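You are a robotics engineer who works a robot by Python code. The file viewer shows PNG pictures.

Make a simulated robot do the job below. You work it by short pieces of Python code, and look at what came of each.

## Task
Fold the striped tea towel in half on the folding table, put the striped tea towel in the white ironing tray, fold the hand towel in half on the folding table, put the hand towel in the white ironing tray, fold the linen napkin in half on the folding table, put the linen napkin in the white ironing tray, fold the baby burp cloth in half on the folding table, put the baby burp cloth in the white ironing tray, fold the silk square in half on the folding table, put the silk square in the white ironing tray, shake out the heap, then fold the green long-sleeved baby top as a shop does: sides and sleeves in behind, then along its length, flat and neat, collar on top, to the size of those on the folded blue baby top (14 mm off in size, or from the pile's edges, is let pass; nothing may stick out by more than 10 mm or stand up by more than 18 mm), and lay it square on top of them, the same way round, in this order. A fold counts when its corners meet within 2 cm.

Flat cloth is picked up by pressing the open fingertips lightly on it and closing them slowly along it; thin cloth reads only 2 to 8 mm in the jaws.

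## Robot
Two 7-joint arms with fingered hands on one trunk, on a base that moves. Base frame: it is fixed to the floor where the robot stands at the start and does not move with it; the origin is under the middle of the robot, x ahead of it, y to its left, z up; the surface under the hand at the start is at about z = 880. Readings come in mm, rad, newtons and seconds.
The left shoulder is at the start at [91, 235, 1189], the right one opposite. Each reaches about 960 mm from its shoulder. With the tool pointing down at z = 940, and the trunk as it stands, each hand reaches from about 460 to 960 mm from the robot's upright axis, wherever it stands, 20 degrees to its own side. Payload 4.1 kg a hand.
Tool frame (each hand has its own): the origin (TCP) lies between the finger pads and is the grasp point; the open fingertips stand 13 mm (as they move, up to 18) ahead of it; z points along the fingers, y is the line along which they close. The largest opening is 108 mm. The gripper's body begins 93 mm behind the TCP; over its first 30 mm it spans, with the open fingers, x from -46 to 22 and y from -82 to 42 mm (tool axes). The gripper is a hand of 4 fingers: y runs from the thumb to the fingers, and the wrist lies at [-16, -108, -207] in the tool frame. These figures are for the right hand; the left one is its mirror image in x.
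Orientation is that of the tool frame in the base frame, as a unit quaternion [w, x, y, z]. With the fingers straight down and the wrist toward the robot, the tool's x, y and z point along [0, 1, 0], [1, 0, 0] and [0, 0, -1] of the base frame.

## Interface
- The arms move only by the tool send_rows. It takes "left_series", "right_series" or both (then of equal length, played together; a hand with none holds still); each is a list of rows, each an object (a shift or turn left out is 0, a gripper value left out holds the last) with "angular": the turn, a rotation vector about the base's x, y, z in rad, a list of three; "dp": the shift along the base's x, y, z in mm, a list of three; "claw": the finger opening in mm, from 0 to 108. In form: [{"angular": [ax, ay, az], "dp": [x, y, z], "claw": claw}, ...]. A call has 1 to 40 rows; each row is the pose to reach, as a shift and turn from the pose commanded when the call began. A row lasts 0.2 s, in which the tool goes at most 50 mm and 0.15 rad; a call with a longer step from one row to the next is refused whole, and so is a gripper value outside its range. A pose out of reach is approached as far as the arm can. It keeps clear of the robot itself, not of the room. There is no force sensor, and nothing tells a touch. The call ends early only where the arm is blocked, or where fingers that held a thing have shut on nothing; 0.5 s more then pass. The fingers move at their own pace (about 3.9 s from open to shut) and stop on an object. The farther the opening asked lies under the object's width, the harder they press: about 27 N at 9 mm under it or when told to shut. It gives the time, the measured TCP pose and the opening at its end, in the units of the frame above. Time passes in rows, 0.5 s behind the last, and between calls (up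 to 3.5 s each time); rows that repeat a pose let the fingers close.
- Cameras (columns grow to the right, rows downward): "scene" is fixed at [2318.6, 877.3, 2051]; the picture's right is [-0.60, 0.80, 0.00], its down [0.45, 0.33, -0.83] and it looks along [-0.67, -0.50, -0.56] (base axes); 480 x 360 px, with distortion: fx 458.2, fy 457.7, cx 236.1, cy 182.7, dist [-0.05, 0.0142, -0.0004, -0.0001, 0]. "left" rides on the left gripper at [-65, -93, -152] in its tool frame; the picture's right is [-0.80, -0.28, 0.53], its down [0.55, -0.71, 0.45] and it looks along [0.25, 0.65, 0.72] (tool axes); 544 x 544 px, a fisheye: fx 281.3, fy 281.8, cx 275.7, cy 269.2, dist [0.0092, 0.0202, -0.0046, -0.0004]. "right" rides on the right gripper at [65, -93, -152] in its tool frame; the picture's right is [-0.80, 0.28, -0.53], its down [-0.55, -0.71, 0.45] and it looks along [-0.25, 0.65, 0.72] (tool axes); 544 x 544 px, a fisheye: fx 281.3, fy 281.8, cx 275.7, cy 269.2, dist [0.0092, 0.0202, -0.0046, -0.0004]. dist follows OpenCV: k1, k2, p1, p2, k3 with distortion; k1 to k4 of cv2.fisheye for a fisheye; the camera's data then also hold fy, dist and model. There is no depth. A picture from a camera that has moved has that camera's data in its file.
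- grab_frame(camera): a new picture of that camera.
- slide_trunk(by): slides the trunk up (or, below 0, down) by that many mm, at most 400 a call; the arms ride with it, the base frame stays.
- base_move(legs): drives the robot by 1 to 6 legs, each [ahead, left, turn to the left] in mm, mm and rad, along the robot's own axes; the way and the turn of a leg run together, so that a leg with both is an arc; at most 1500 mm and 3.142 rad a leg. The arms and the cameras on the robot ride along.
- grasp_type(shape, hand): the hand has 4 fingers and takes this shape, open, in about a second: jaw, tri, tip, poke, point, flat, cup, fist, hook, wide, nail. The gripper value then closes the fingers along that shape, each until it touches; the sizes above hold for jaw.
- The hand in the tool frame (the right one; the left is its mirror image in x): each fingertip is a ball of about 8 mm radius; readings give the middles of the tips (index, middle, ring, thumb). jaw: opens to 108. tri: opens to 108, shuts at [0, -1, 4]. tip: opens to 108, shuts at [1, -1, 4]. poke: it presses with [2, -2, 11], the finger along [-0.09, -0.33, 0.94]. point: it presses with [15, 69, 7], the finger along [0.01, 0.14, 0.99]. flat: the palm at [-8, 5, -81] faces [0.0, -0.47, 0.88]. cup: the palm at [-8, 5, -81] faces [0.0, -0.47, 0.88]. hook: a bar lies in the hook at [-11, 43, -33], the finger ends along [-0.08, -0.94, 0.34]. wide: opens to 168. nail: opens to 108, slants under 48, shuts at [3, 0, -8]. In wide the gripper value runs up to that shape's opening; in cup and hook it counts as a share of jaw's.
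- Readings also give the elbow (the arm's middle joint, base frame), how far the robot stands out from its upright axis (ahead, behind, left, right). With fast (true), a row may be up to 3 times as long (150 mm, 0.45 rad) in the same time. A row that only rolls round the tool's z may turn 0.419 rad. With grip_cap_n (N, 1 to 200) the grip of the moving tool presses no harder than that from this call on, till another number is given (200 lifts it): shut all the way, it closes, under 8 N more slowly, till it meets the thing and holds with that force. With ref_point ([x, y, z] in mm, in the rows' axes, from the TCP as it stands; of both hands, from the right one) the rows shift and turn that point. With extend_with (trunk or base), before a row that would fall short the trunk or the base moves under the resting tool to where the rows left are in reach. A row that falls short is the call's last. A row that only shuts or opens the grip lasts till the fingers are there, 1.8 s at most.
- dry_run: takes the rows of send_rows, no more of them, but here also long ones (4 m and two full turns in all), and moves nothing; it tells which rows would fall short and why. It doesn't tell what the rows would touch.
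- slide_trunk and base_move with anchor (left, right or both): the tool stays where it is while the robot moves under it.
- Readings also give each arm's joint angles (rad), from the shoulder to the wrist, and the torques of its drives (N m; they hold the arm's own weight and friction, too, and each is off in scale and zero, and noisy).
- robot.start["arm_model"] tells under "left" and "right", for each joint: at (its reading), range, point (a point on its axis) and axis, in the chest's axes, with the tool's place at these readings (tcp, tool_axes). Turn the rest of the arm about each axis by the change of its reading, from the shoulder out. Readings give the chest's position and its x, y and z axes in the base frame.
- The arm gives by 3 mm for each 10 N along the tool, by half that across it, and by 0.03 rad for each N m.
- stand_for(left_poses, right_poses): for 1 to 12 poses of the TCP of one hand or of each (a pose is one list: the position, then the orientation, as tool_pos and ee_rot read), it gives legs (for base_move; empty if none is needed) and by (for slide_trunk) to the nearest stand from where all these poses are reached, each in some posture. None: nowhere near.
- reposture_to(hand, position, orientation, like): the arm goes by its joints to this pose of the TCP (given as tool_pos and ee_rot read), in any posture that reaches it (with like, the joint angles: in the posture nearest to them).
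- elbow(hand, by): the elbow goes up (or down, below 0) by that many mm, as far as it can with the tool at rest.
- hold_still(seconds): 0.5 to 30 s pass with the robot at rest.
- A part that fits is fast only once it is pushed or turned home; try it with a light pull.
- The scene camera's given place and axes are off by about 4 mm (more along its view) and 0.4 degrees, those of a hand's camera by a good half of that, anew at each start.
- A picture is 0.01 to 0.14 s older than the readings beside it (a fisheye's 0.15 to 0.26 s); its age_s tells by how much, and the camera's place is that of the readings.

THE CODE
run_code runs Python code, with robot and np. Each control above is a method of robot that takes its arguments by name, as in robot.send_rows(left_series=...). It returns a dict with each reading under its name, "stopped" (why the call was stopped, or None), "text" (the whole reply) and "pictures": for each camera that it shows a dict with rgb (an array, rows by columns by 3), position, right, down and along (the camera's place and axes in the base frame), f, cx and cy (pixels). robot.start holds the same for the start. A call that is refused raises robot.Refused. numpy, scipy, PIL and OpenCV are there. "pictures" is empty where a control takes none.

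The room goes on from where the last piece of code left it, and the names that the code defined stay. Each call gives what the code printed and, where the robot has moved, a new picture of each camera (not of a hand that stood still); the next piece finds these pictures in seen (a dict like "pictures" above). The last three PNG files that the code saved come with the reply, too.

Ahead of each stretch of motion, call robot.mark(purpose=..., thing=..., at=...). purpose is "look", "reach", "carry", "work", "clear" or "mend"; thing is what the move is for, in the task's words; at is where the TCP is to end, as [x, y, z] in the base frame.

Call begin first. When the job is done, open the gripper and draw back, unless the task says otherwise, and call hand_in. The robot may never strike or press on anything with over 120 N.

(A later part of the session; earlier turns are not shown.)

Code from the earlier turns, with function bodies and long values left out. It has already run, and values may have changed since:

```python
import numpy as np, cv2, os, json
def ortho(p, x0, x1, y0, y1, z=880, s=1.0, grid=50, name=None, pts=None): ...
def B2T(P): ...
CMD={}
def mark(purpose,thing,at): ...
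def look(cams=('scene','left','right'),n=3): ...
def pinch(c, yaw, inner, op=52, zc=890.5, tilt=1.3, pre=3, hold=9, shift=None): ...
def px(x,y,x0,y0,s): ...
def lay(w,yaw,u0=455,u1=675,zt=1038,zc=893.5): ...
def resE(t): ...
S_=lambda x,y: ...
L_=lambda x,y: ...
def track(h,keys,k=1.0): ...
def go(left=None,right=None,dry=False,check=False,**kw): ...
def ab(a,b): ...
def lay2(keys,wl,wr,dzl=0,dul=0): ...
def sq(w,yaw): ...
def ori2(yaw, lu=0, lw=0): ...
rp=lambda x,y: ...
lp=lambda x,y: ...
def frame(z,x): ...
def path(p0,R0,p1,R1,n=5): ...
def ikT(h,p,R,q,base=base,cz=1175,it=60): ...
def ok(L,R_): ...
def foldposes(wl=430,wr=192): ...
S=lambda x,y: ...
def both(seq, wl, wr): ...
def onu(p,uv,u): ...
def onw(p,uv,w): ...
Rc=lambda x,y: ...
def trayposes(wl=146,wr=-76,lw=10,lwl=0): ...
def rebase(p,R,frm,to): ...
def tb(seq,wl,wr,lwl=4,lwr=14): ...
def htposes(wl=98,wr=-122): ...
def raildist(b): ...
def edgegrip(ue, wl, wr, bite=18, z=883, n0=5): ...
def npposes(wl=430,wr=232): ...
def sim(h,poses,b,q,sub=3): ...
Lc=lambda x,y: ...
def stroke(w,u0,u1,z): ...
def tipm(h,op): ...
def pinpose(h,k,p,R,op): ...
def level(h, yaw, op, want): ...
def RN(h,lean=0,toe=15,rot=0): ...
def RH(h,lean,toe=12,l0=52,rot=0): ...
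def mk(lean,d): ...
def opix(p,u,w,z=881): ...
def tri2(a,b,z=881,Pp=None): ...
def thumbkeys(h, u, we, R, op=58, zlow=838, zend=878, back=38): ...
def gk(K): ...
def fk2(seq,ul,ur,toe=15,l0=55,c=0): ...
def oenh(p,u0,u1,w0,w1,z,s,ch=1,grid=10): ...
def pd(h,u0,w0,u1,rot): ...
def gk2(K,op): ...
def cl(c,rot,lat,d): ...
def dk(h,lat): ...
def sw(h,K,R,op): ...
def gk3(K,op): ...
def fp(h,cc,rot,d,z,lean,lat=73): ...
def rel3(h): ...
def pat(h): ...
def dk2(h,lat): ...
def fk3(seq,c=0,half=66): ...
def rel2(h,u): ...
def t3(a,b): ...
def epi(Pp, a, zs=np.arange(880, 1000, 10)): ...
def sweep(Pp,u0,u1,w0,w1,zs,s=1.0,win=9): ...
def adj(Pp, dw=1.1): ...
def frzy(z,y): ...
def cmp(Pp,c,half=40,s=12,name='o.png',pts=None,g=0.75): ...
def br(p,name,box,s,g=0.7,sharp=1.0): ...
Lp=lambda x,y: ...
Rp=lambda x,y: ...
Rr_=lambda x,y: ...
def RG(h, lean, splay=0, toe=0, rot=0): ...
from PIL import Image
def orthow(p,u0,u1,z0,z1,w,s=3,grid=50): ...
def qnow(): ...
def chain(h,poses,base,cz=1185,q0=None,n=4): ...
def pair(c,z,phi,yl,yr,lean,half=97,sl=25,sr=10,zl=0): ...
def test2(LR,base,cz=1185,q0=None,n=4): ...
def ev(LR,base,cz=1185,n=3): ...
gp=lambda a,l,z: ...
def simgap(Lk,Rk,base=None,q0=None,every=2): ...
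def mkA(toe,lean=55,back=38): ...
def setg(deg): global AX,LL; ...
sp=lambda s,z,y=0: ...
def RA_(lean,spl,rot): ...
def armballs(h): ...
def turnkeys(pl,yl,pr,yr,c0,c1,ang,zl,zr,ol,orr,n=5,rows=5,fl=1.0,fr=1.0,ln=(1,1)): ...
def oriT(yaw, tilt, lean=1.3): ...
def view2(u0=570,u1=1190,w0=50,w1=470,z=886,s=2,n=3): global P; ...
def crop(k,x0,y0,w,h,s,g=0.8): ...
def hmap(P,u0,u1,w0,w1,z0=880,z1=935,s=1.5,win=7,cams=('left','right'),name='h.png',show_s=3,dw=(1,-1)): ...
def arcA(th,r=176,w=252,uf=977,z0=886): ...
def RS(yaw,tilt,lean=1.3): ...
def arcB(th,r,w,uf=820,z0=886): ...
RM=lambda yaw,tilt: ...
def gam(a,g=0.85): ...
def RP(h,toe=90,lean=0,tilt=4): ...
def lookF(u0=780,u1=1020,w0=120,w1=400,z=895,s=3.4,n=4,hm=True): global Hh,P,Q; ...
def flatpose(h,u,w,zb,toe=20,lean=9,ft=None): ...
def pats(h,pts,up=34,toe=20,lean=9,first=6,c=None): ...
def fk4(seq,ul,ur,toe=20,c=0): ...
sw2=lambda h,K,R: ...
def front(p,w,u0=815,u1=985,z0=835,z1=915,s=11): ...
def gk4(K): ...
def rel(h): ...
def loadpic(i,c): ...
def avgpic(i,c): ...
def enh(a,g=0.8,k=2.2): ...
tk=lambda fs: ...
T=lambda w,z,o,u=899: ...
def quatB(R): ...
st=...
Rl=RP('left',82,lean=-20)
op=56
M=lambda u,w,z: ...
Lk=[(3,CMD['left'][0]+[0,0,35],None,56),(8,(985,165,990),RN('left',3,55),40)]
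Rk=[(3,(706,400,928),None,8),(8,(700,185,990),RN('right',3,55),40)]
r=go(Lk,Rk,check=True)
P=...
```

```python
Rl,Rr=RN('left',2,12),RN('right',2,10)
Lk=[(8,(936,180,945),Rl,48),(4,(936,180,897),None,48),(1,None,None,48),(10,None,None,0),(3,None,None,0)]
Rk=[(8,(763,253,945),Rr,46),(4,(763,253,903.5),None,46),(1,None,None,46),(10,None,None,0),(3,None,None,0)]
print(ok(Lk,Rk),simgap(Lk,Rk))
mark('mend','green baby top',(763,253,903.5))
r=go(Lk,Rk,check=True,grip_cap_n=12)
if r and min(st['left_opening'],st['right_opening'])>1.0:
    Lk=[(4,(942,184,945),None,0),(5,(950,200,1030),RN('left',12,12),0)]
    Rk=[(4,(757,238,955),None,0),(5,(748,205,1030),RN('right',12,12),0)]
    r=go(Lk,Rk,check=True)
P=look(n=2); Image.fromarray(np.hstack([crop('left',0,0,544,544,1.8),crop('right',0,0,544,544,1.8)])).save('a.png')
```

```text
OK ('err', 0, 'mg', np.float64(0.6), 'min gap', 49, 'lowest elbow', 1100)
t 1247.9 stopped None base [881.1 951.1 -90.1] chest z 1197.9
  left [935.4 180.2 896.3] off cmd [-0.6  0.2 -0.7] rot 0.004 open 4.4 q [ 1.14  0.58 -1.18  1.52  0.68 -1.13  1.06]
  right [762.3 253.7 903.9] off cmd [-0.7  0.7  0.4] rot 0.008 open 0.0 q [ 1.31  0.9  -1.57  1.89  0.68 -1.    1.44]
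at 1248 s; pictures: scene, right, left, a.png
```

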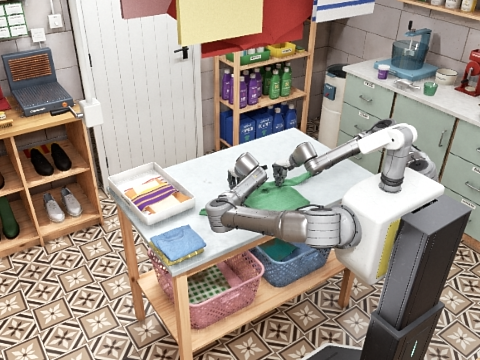

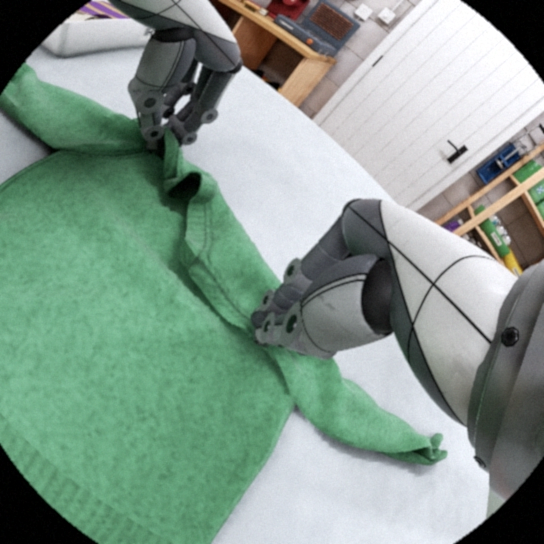

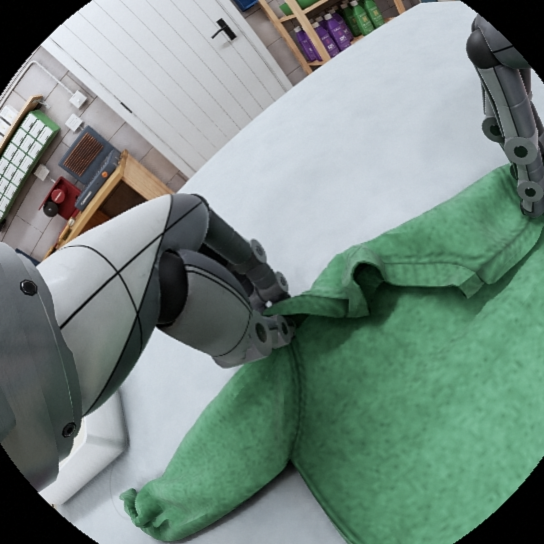

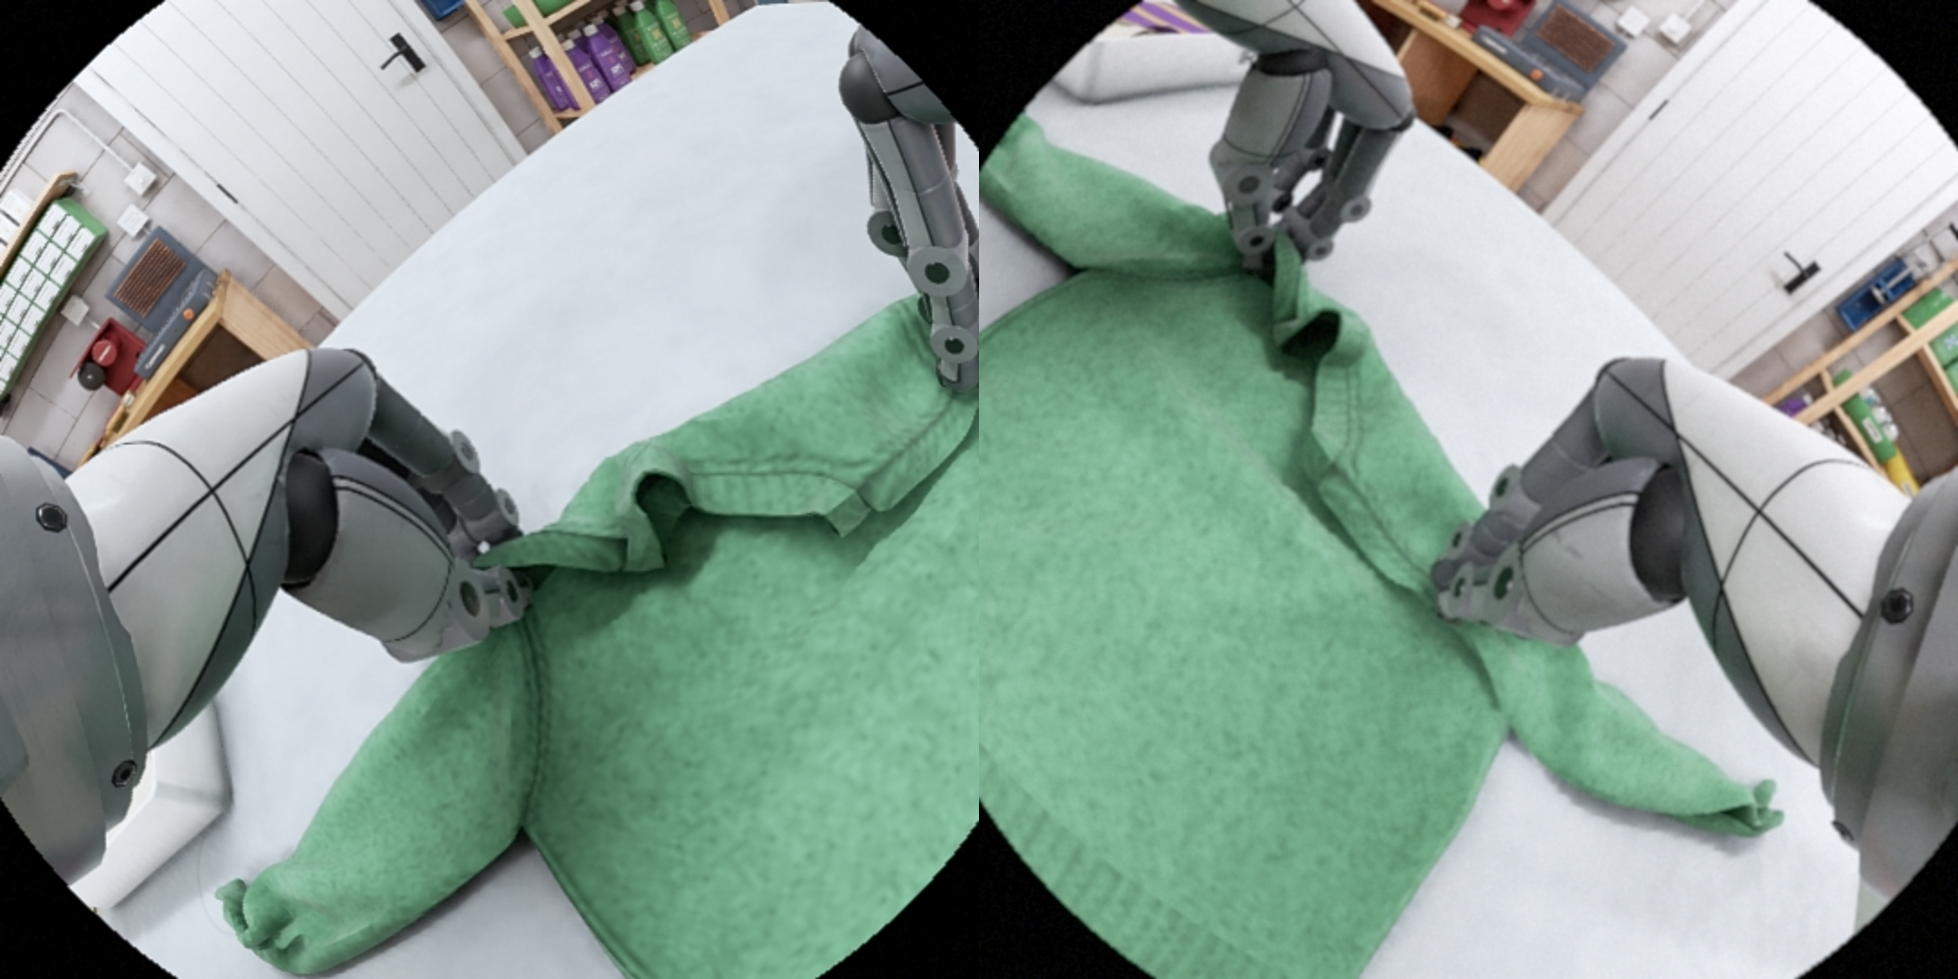

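```python
Rr=RN('right',26,10); op=46
T=lambda w,z,o: pinpose('right',3,(764,w,z),Rr,o)
Rk=[(2,(763,256,925),None,8),(7,T(290,912,op),Rr,op),(3,T(286,892,op),None,op),(4,T(256,892,op),None,op),(9,T(255,893,0),None,0),(3,None,None,0)]
print(ok(None,Rk),simgap(None,Rk))
r=go(None,Rk,check=True)
P=look(n=2); Image.fromarray(np.hstack([crop('left',244,80,300,280,3.2),crop('right',100,170,300,280,3.2)])).save('a.png')
```

```text
OK ('err', 0, 'mg', np.float64(0.52), 'min gap', 52, 'lowest elbow', 1094)
t 1255.1 stopped None base [881.1 951.1 -90.1] chest z 1196.7
  left [935.5 179.9 896.5] off cmd [-0.5 -0.1 -0.5] rot 0.004 open 2.6 q [ 1.14  0.58 -1.18  1.52  0.68 -1.13  1.06]
  right [763.6 247.9 900.2] off cmd [-0.6 -0.3  0.6] rot 0.006 open 3.2 q [ 1.07  0.91 -1.52  1.92 -0.04 -1.03  1.73]
at 1255 s; pictures: scene, right, a.png
```

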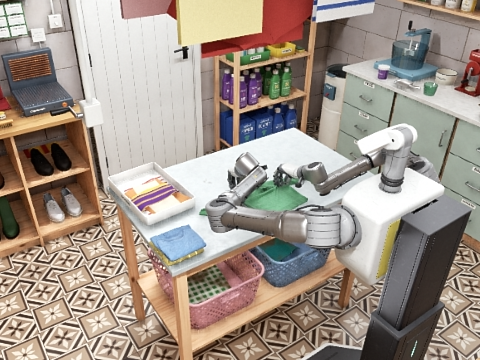

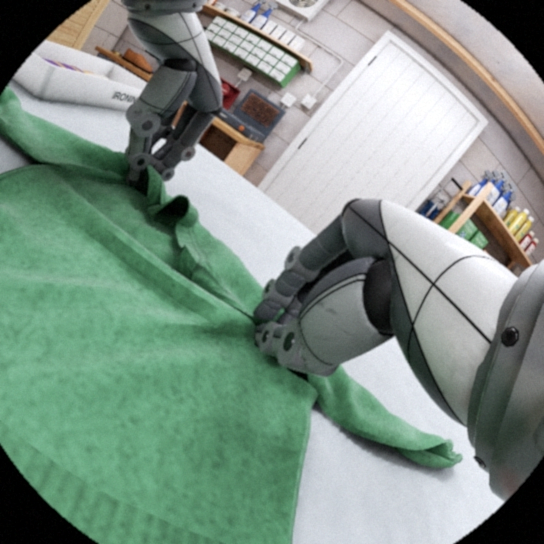

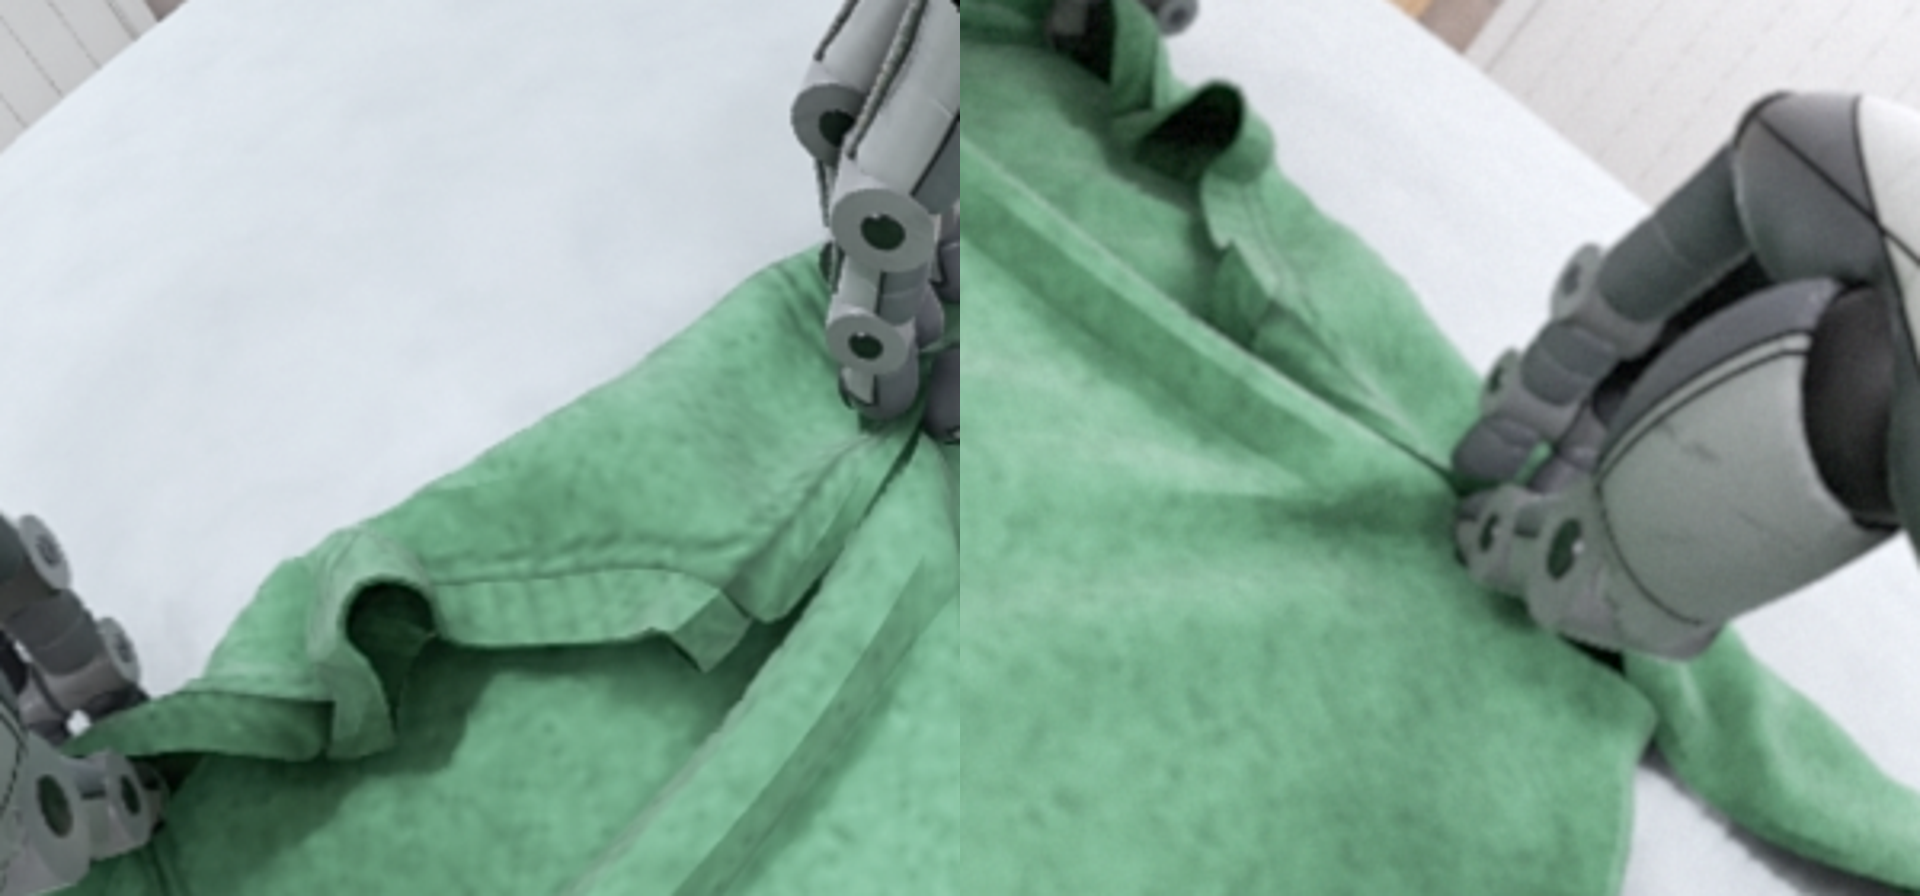

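```python
Lk=[(4,(940,182,935),None,0),(3,(944,188,965),RN('left',10,12),0)]
Rk=[(4,(760,235,940),RN('right',18,10),0),(3,(756,210,968),RN('right',12,10),0)]
r=go(Lk,Rk,check=True)
P=look(n=2); Image.fromarray(np.hstack([crop('left',0,0,544,544,1.8),crop('right',0,0,544,544,1.8)])).save('a.png')
```

```text
t 1257.0 stopped None base [881.1 951.1 -90.1] chest z 1200.9
  left [943.9 188.2 964.5] off cmd [-0.1  0.2 -0.5] rot 0.004 open 2.6 q [ 1.13  0.67 -1.12  1.7   0.57 -1.18  1.13]
  right [755.1 210.3 967.5] off cmd [-0.9  0.3 -0.5] rot 0.003 open 1.8 q [ 1.35  0.94 -1.53  1.86  0.56 -0.96  1.47]
at 1257 s; pictures: scene, right, left, a.png
```

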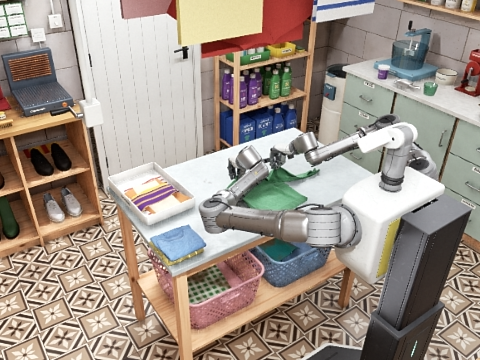

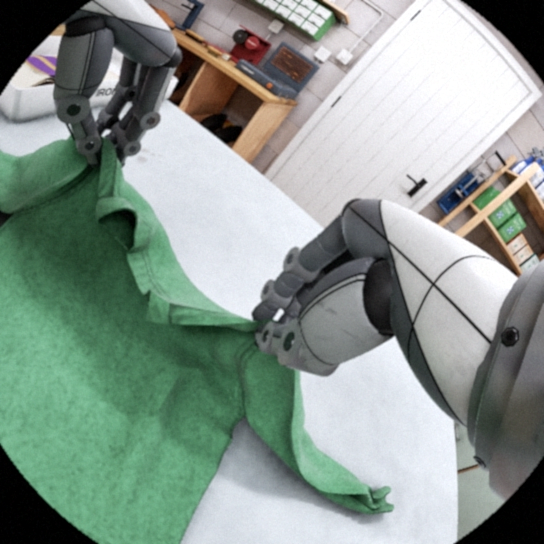

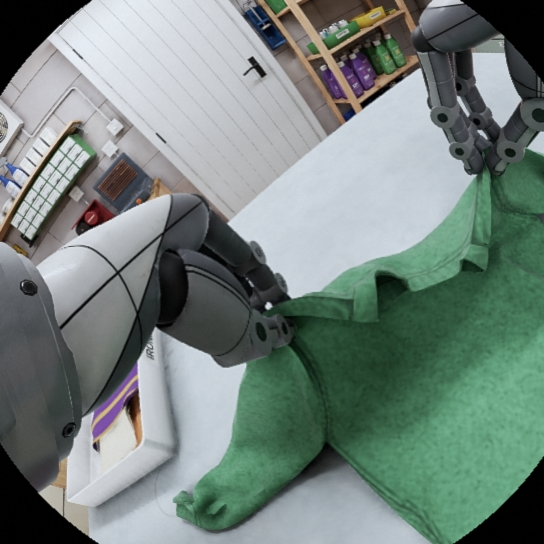

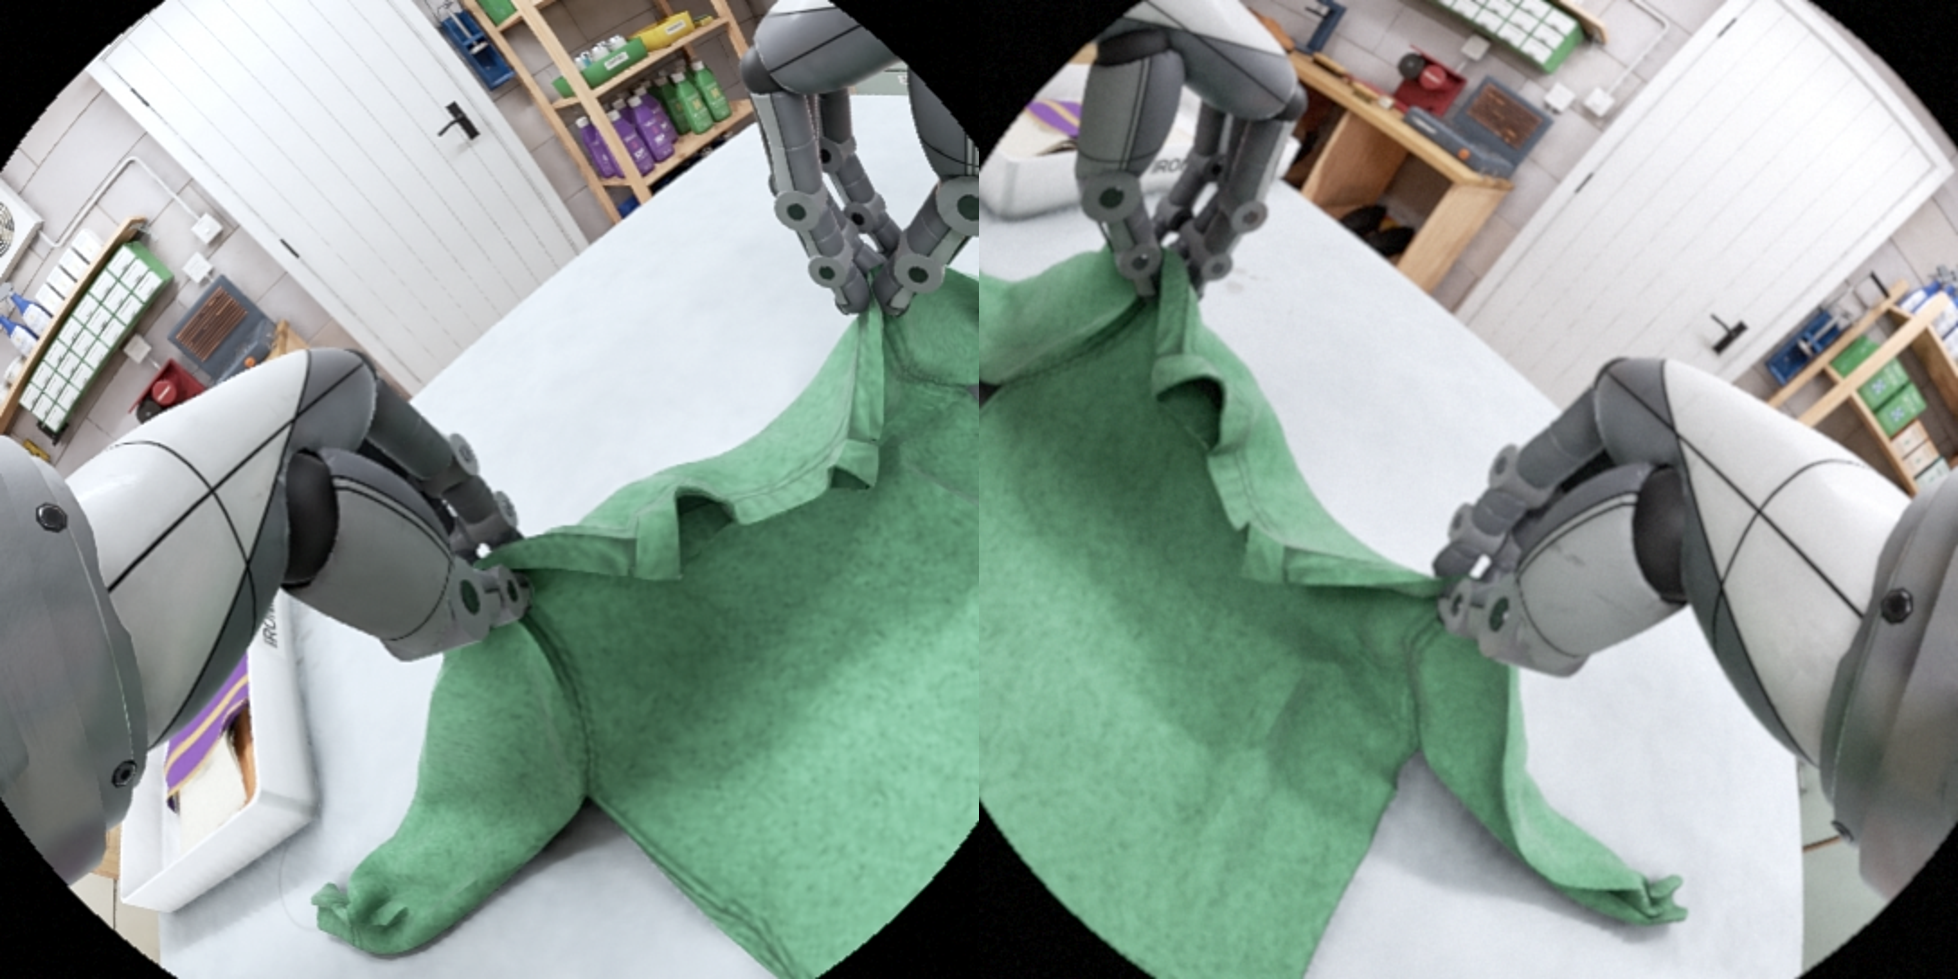

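```python
Lk=[(5,(954,205,1080),RN('left',20,12),0),(6,(957,215,1215),RN('left',28,12),0)]
Rk=[(5,(746,208,1080),RN('right',20,12),0),(6,(743,215,1215),RN('right',28,12),0)]
print(ok(Lk,Rk),simgap(Lk,Rk))
mark('mend','green baby top',(743,215,1215))
r=go(Lk,Rk,check=True)
P=look(n=2); Image.fromarray(np.hstack([crop('left',0,0,544,544,1.8),crop('right',0,0,544,544,1.8)])).save('a.png')
Image.fromarray(crop('scene',190,70,160,140,6)).save('b.png')
```

```text
OK ('err', 0, 'mg', np.float64(0.5), 'min gap', 54, 'lowest elbow', 1112)
t 1260.7 stopped None base [881.1 951.1 -90.1] chest z 1199.1
  left [ 956.5  214.5 1214.8] off cmd [-0.5 -0.5 -0.2] rot 0.001 open 3.0 q [ 1.36  0.85 -0.96  1.97  0.61 -1.33  1.18]
  right [ 742.9  214.8 1214.8] off cmd [-0.1 -0.2 -0.2] rot 0.002 open 1.8 q [ 1.62  1.15 -1.4   2.02  0.69 -0.99  1.4 ]
at 1262 s; pictures: scene, right, left, a.png, b.png
```

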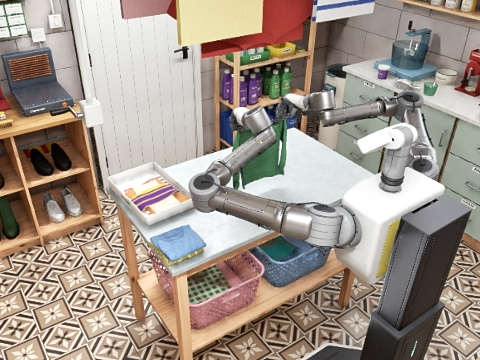

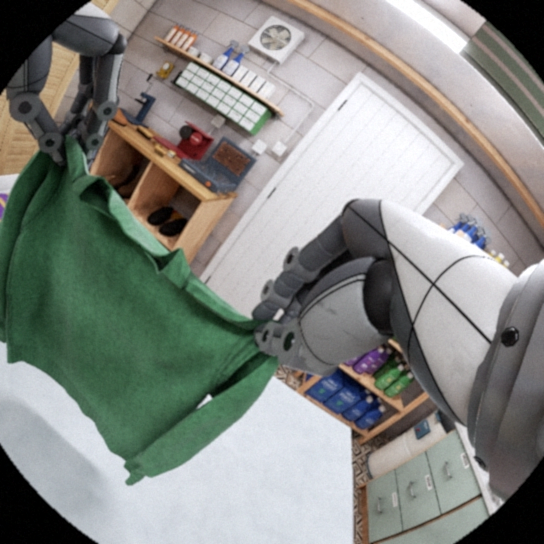

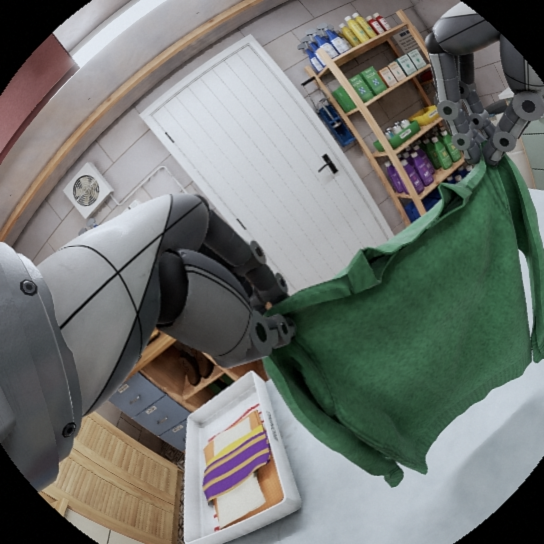

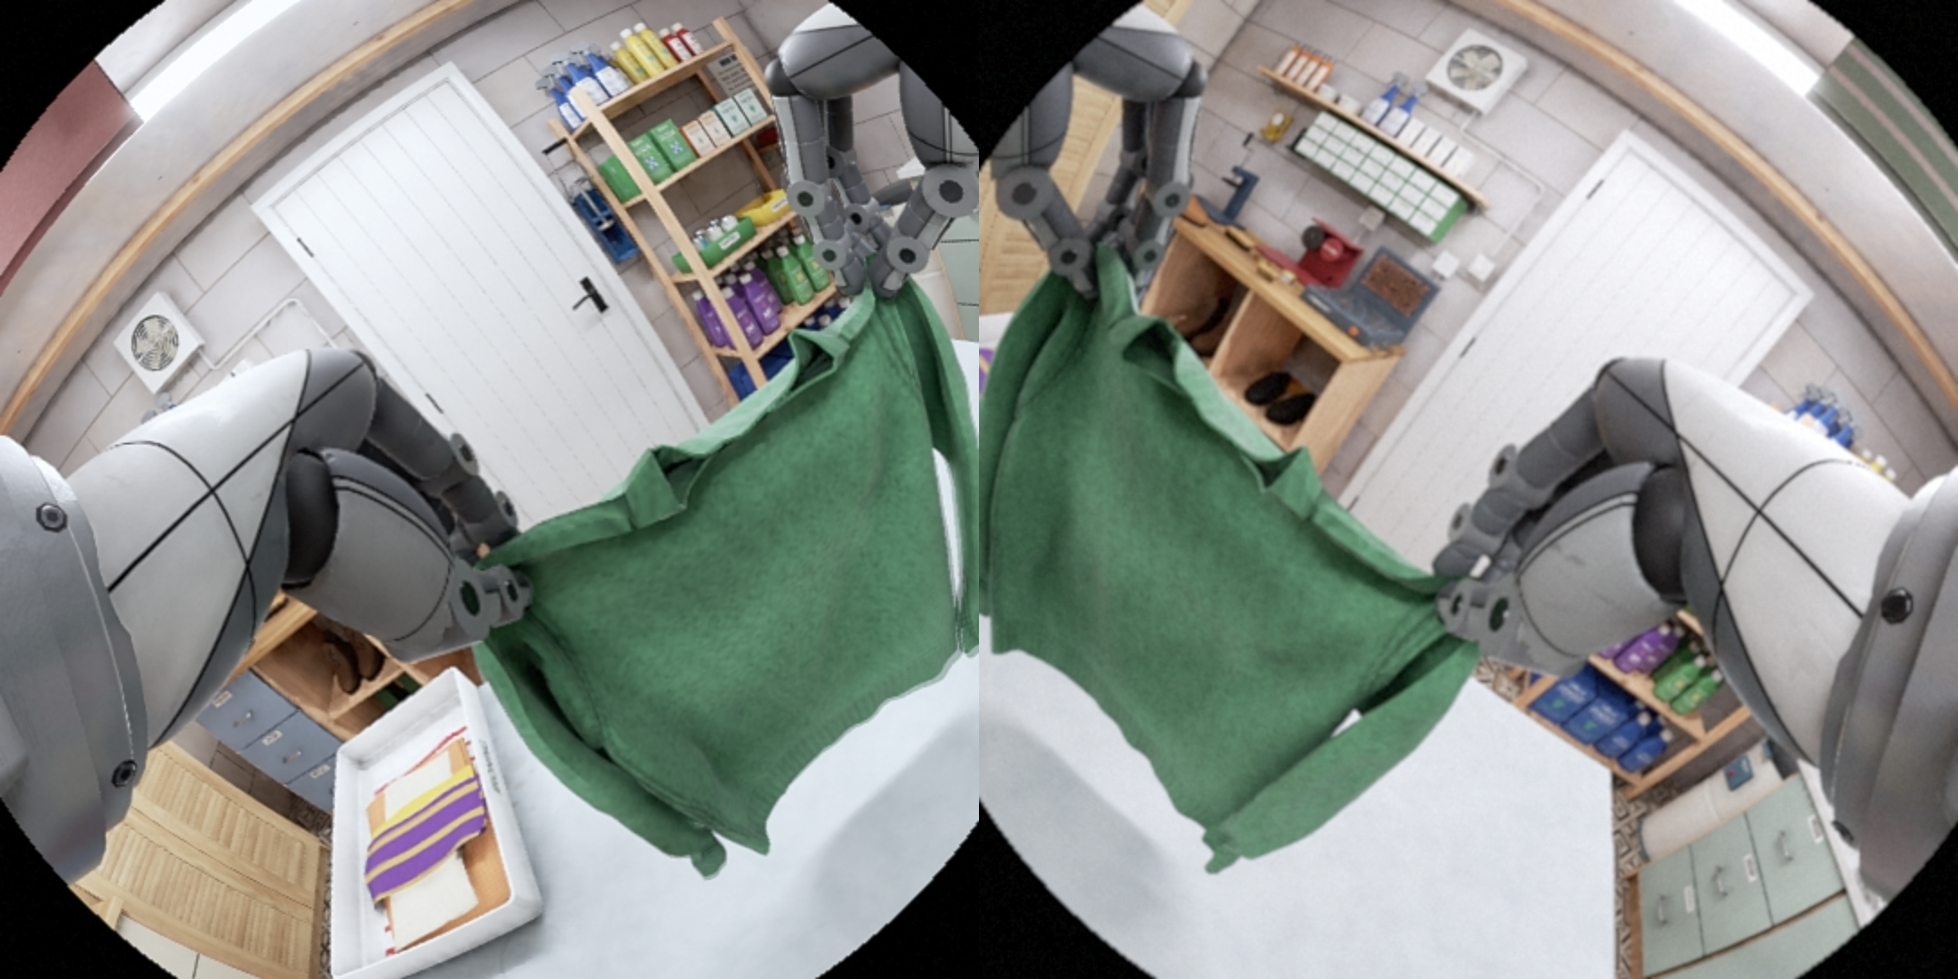

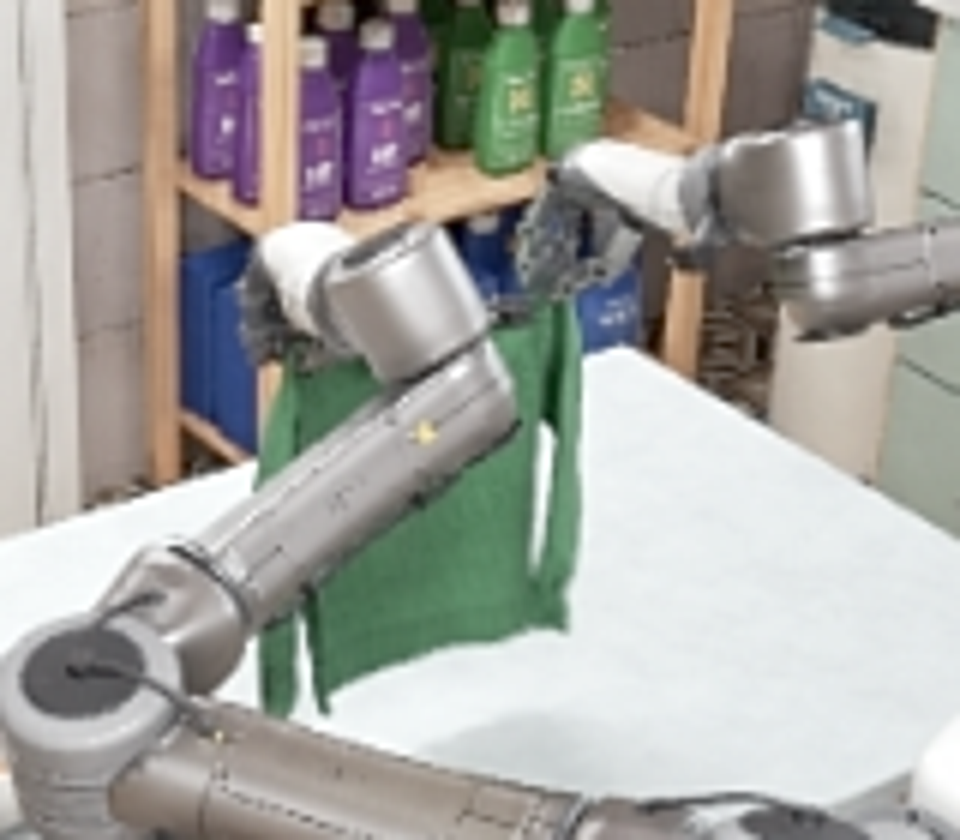

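```python
def lay(seq,c=850,half=108,toe=12): return [(n,(c+half,w,z),RN('left',l,toe),0) for n,w,z,l in seq],[(n,(c-half,w,z),RN('right',l,toe),0) for n,w,z,l in seq]
for wend,le in((466,36),(466,25),(455,30)):
    Lk,Rk=lay([(4,172,1180,26),(3,205,1135,27),(4,300,1050,29),(4,385,975,le-3),(3,wend-22,922,le-1),(3,wend,902,le)],c=865)
    print(wend,le,ok(Lk,Rk),simgap(Lk,Rk))
```

```text
466 36 OK ('err', 0, 'mg', np.float64(0.1), 'min gap', 91, 'lowest elbow', 955)
466 25 OK ('err', 0, 'mg', np.float64(0.03), 'min gap', 88, 'lowest elbow', 885)
455 30 OK ('err', 0, 'mg', np.float64(0.08), 'min gap', 91, 'lowest elbow', 974)
at 1262 s; pictures: scene
```

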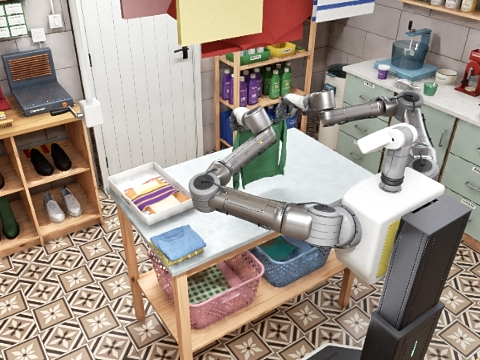

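```python
Lk,Rk=lay([(4,172,1180,26),(3,205,1135,27),(5,300,1050,29),(5,385,975,33),(3,444,922,35),(3,464,904,36)],c=865,half=109)
mark('mend','green baby top',(756,464,904))
r=go(Lk,Rk,check=True)
print(np.round(B2T(st['left_elbow'])),np.round(B2T(st['right_elbow'])))
P=look(n=3); Image.fromarray(np.hstack([crop('left',0,0,544,544,1.8),crop('right',0,0,544,544,1.8)])).save('a.png')
Image.fromarray(crop('scene',205,155,130,90,8)).save('b.png')
```

```text
t 1267.5 stopped None base [881.1 951.1 -90.1] chest z 1197.9
  left [973.3 463.8 904. ] off cmd [-0.7 -0.2  0. ] rot 0.006 open 3.3 q [ 0.52  0.81 -1.38  2.39 -0.64 -1.42  1.49]
  right [756.1 464.3 904.9] off cmd [0.1 0.3 0.9] rot 0.004 open 1.8 q [ 0.81  1.   -1.73  2.42 -0.65 -1.48  1.82]
[1362.  693.  961.] [ 368.  643. 1060.]
at 1268 s; pictures: scene, right, left, a.png, b.png
```

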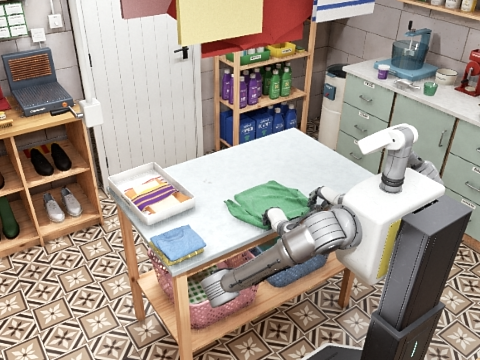

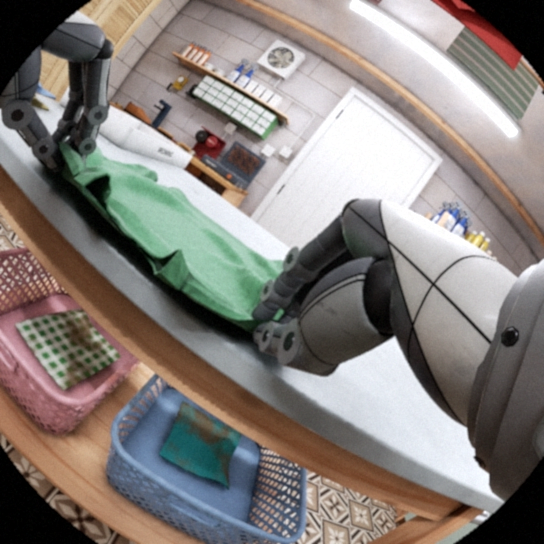

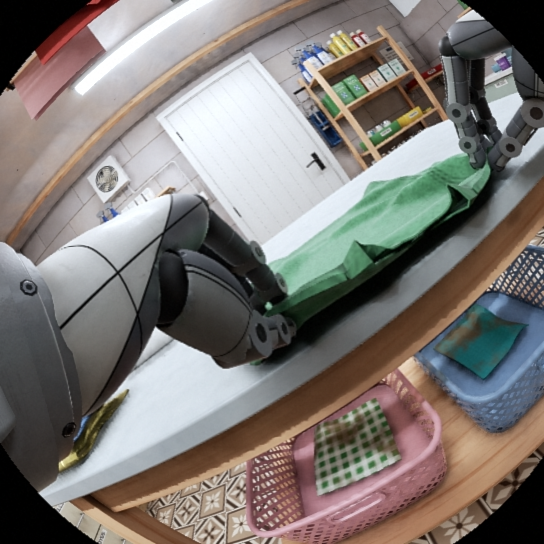

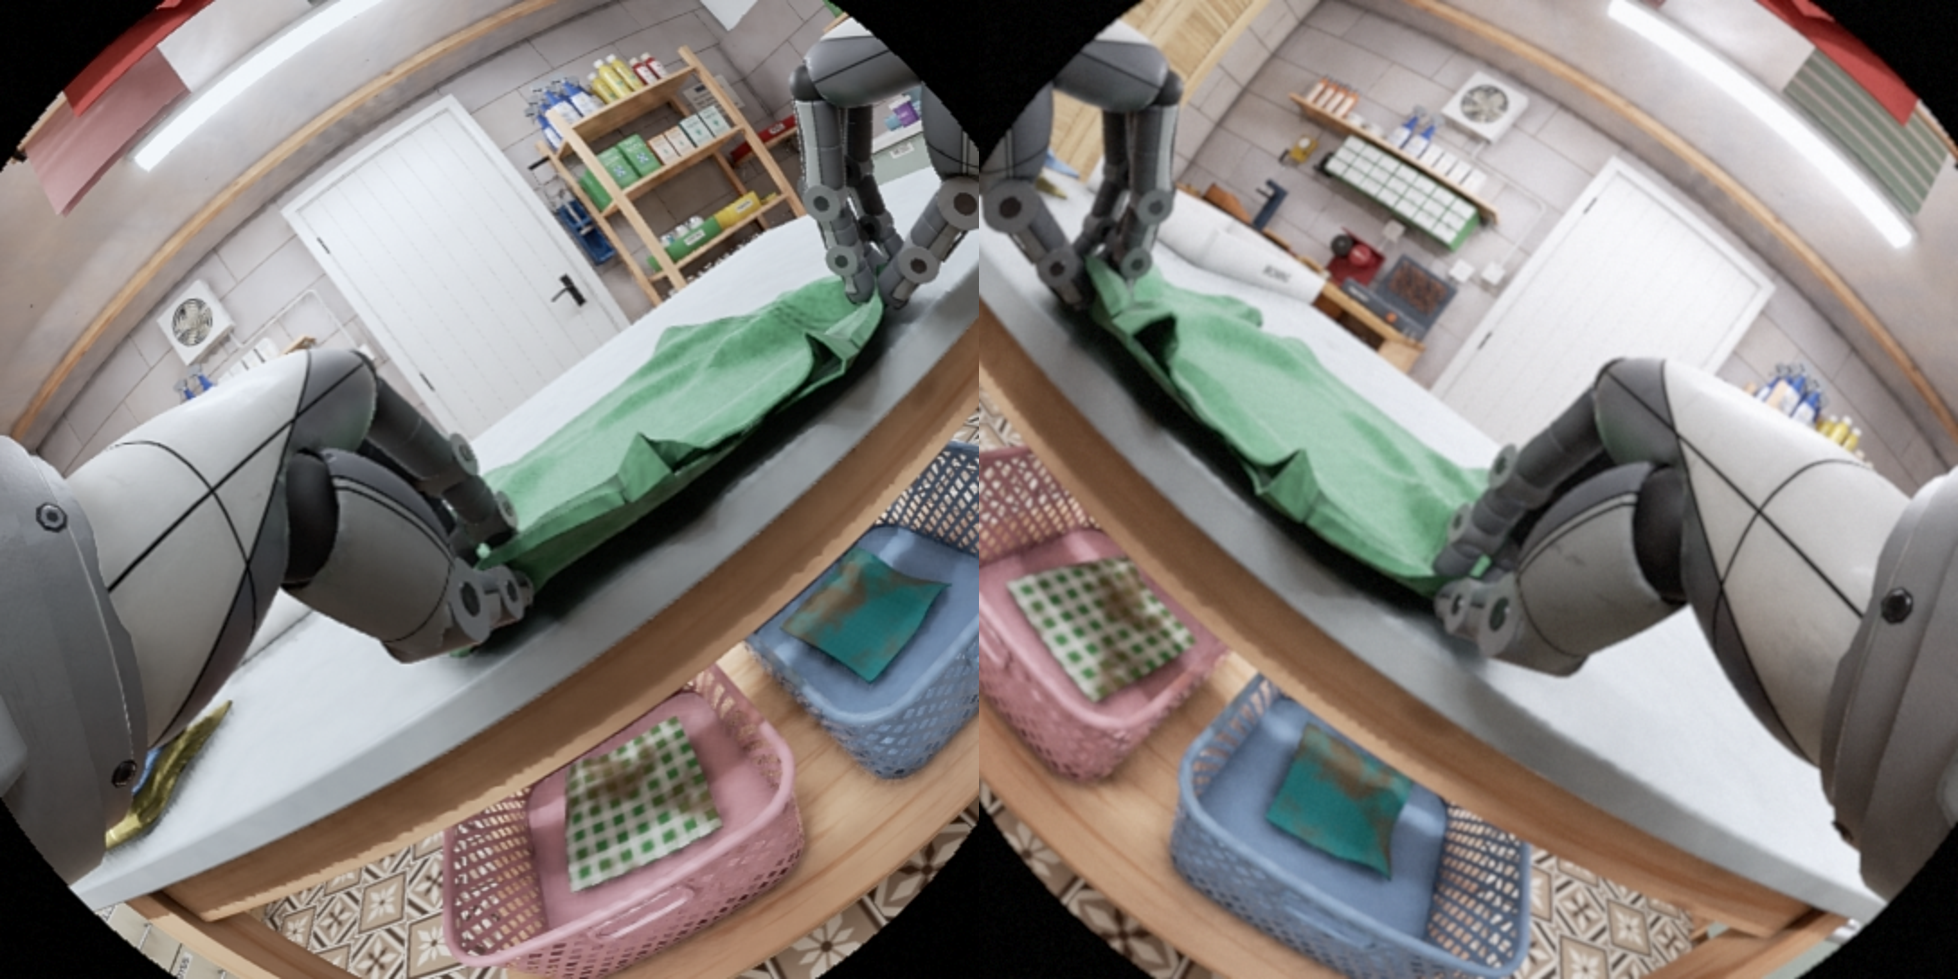

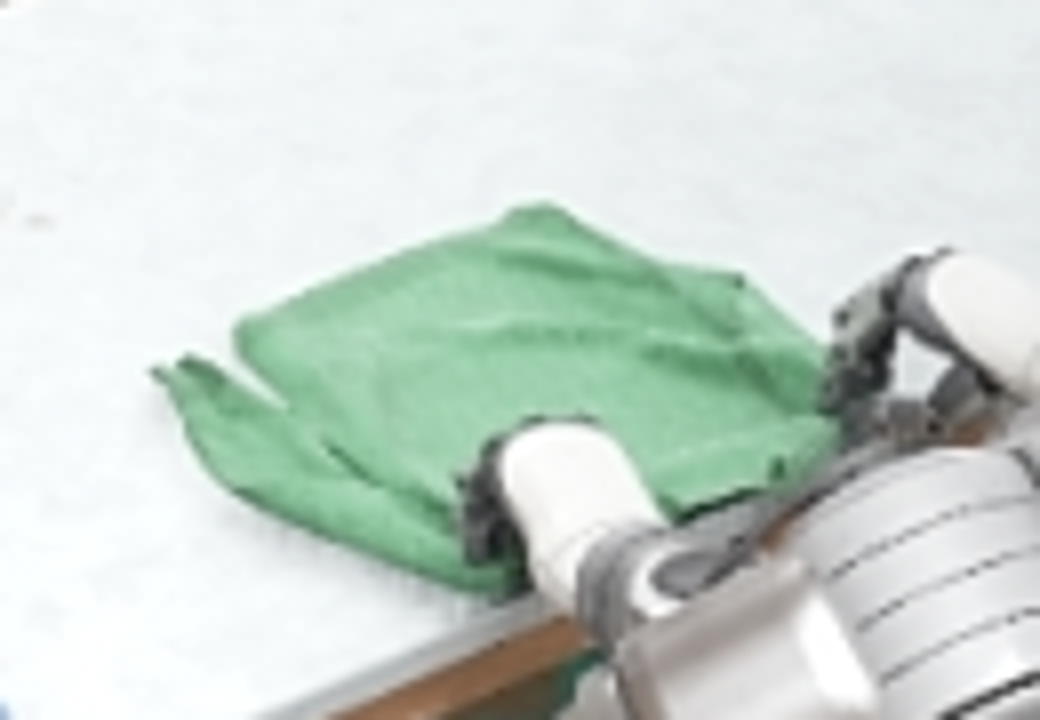

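```python
def relthumb(h,o=46):
    p,R0=CMD[h]; m=p+R0@tipm(h,2)[1]
    q=pinpose(h,1,m+[0,1,0],R0,o); return [(8,q,R0,o),(1,None,None,o),(3,q+[0,6,45],None,o)]
Lk=relthumb('left')+[(10,(1070,290,1030),RN('left',3,60),10)]; Rk=relthumb('right')+[(10,(660,290,1030),RN('right',3,60),10)]
print(ok(Lk,Rk),simgap(Lk,Rk))
mark('mend','green baby top',(660,290,1030))
r=go(Lk,Rk,check=True)
if r:
    print(np.round(B2T(st['left_elbow'])),np.round(B2T(st['right_elbow'])))
    P=look(n=4)
    Image.fromarray(enh(np.hstack([ortho(P[k],660,1080,150,520,888,2.6,grid=50) for k in('left','right')]),0.85,1.4)).save('o.png')
    Image.fromarray(np.hstack([enh(crop('left',214,110,330,300,2.9),1,1.4),enh(crop('right',0,110,330,300,2.9),1,1.4)])).save('a.png')
```

```text
left hand would fall short: row 13, 14, 15, 16, 17, 18, 19, 20 (row 13: joint 4 at its end (1 is at the shoulder); short by 11.0 mm and 0.087 rad; another posture of the arm reaches the last pose; with extend_with the robot looks  ('err', 54, 'mg', np.float64(0.02), 'min gap', 100, 'lowest elbow', 850)
NOT SENT: left hand would fall short: row 13, 14, 15, 16, 17, 18, 19, 20 (row 13: joint 4 at its end (1 is at the shoulder); short by 11.0 mm and 0.087 rad; another posture of the arm reaches the last pose; with extend_with the robot looks for a place from which the rows are in reach)
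right hand would fall short: row 12, 13, 14, 15, 16, 17 (row 12: joint 4 at its end (1 is at the shoulder); short by 8.0 mm and 0.0 rad; another posture of the arm reaches the last pose; with extend_with the robot looks for a place from which the rows are in reach)
left fingertips at the last pose, as now bent (base frame): [[1095.0, -59.0, 1025.0], [1102.0, -76.0, 1027.0], [1108.0, -93.0, 1030.0], [1111.0, -62.0, 1028.0]]
right fingertips at the last pose, as now bent (base frame): [[728.0, 67.0, 1027.0], [713.0, 55.0, 1026.0], [699.0, 47.0, 1030.0], [714.0, 72.0, 1028.0]]
at 1268 s; pictures: scene
```

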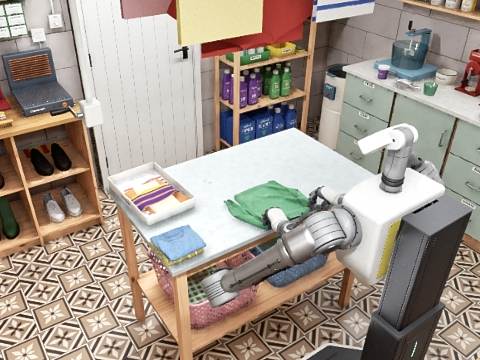

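```python
def relv(h,o=46,dw=10,toe2=24):
    p,R0=CMD[h]; q=p+[0,dw,-1]
    return [(8,q,RN(h,34,16),o),(1,None,None,o),(4,q+[0,0,42],RN(h,20,toe2),o)]
for dw,t2 in((12,24),(8,30),(4,30),(0,30)):
    Lk=relv('left',dw=dw,toe2=t2)+[(10,(1070,290,1030),RN('left',3,60),10)]; Rk=relv('right',dw=dw,toe2=t2)+[(10,(660,290,1030),RN('right',3,60),10)]
    res=ok(Lk,Rk); print(dw,t2,res[:150],simgap(Lk,Rk))
    if res=='OK': break
print((np.array(tipm('left',46))@Lk[0][2].T+Lk[0][1]).round(0))
```

```text
12 24 left hand would fall short: row 13 (row 13: joint 3, 4 at its end (1 is at the shoulder); short by 14.0 mm and 0.07 rad; another posture of the arm re ('err', 41, 'mg', np.float64(0.02), 'min gap', 102, 'lowest elbow', 825)
8 30 OK ('err', 5, 'mg', np.float64(0.02), 'min gap', 102, 'lowest elbow', 961)
[[958. 448. 917.]
 [976. 442. 917.]
 [994. 440. 920.]
 [983. 495. 883.]]
at 1268 s; pictures: scene
```

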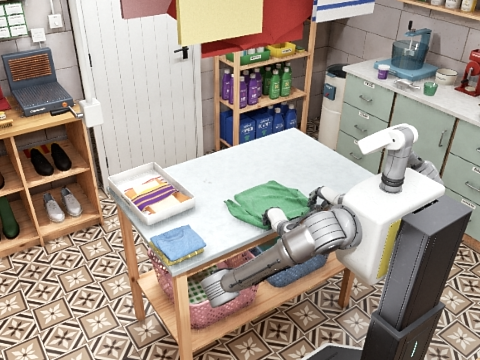

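```python
mark('mend','green baby top',(660,290,1030))
r=go(Lk,Rk,check=True)
if r:
    print(np.round(B2T(st['left_elbow'])),np.round(B2T(st['right_elbow'])))
    P=look(n=4)
    Image.fromarray(enh(np.hstack([ortho(P[k],660,1080,150,520,888,2.6,grid=50) for k in('left','right')]),0.85,1.4)).save('o.png')
    Image.fromarray(np.hstack([enh(crop('left',214,110,330,300,2.9),1,1.4),enh(crop('right',0,110,330,300,2.9),1,1.4)])).save('a.png')
```

```text
t 1273.0 stopped None base [881.1 951.1 -90.1] chest z 1197.4
  left [1069.7  289.8 1030.2] off cmd [-0.3 -0.2  0.2] rot 0.006 open 13.7 q [ 1.99  1.11 -2.4   1.68 -0.04  0.42  1.79]
  right [ 659.7  290.9 1030.1] off cmd [-0.3  0.9  0.1] rot 0.007 open 14.2 q [ 1.97  1.17 -2.4   1.66 -0.06  0.46  1.75]
[1335.  596. 1393.] [ 409.  610. 1387.]
at 1273 s; pictures: scene, right, left, o.png, a.png
```

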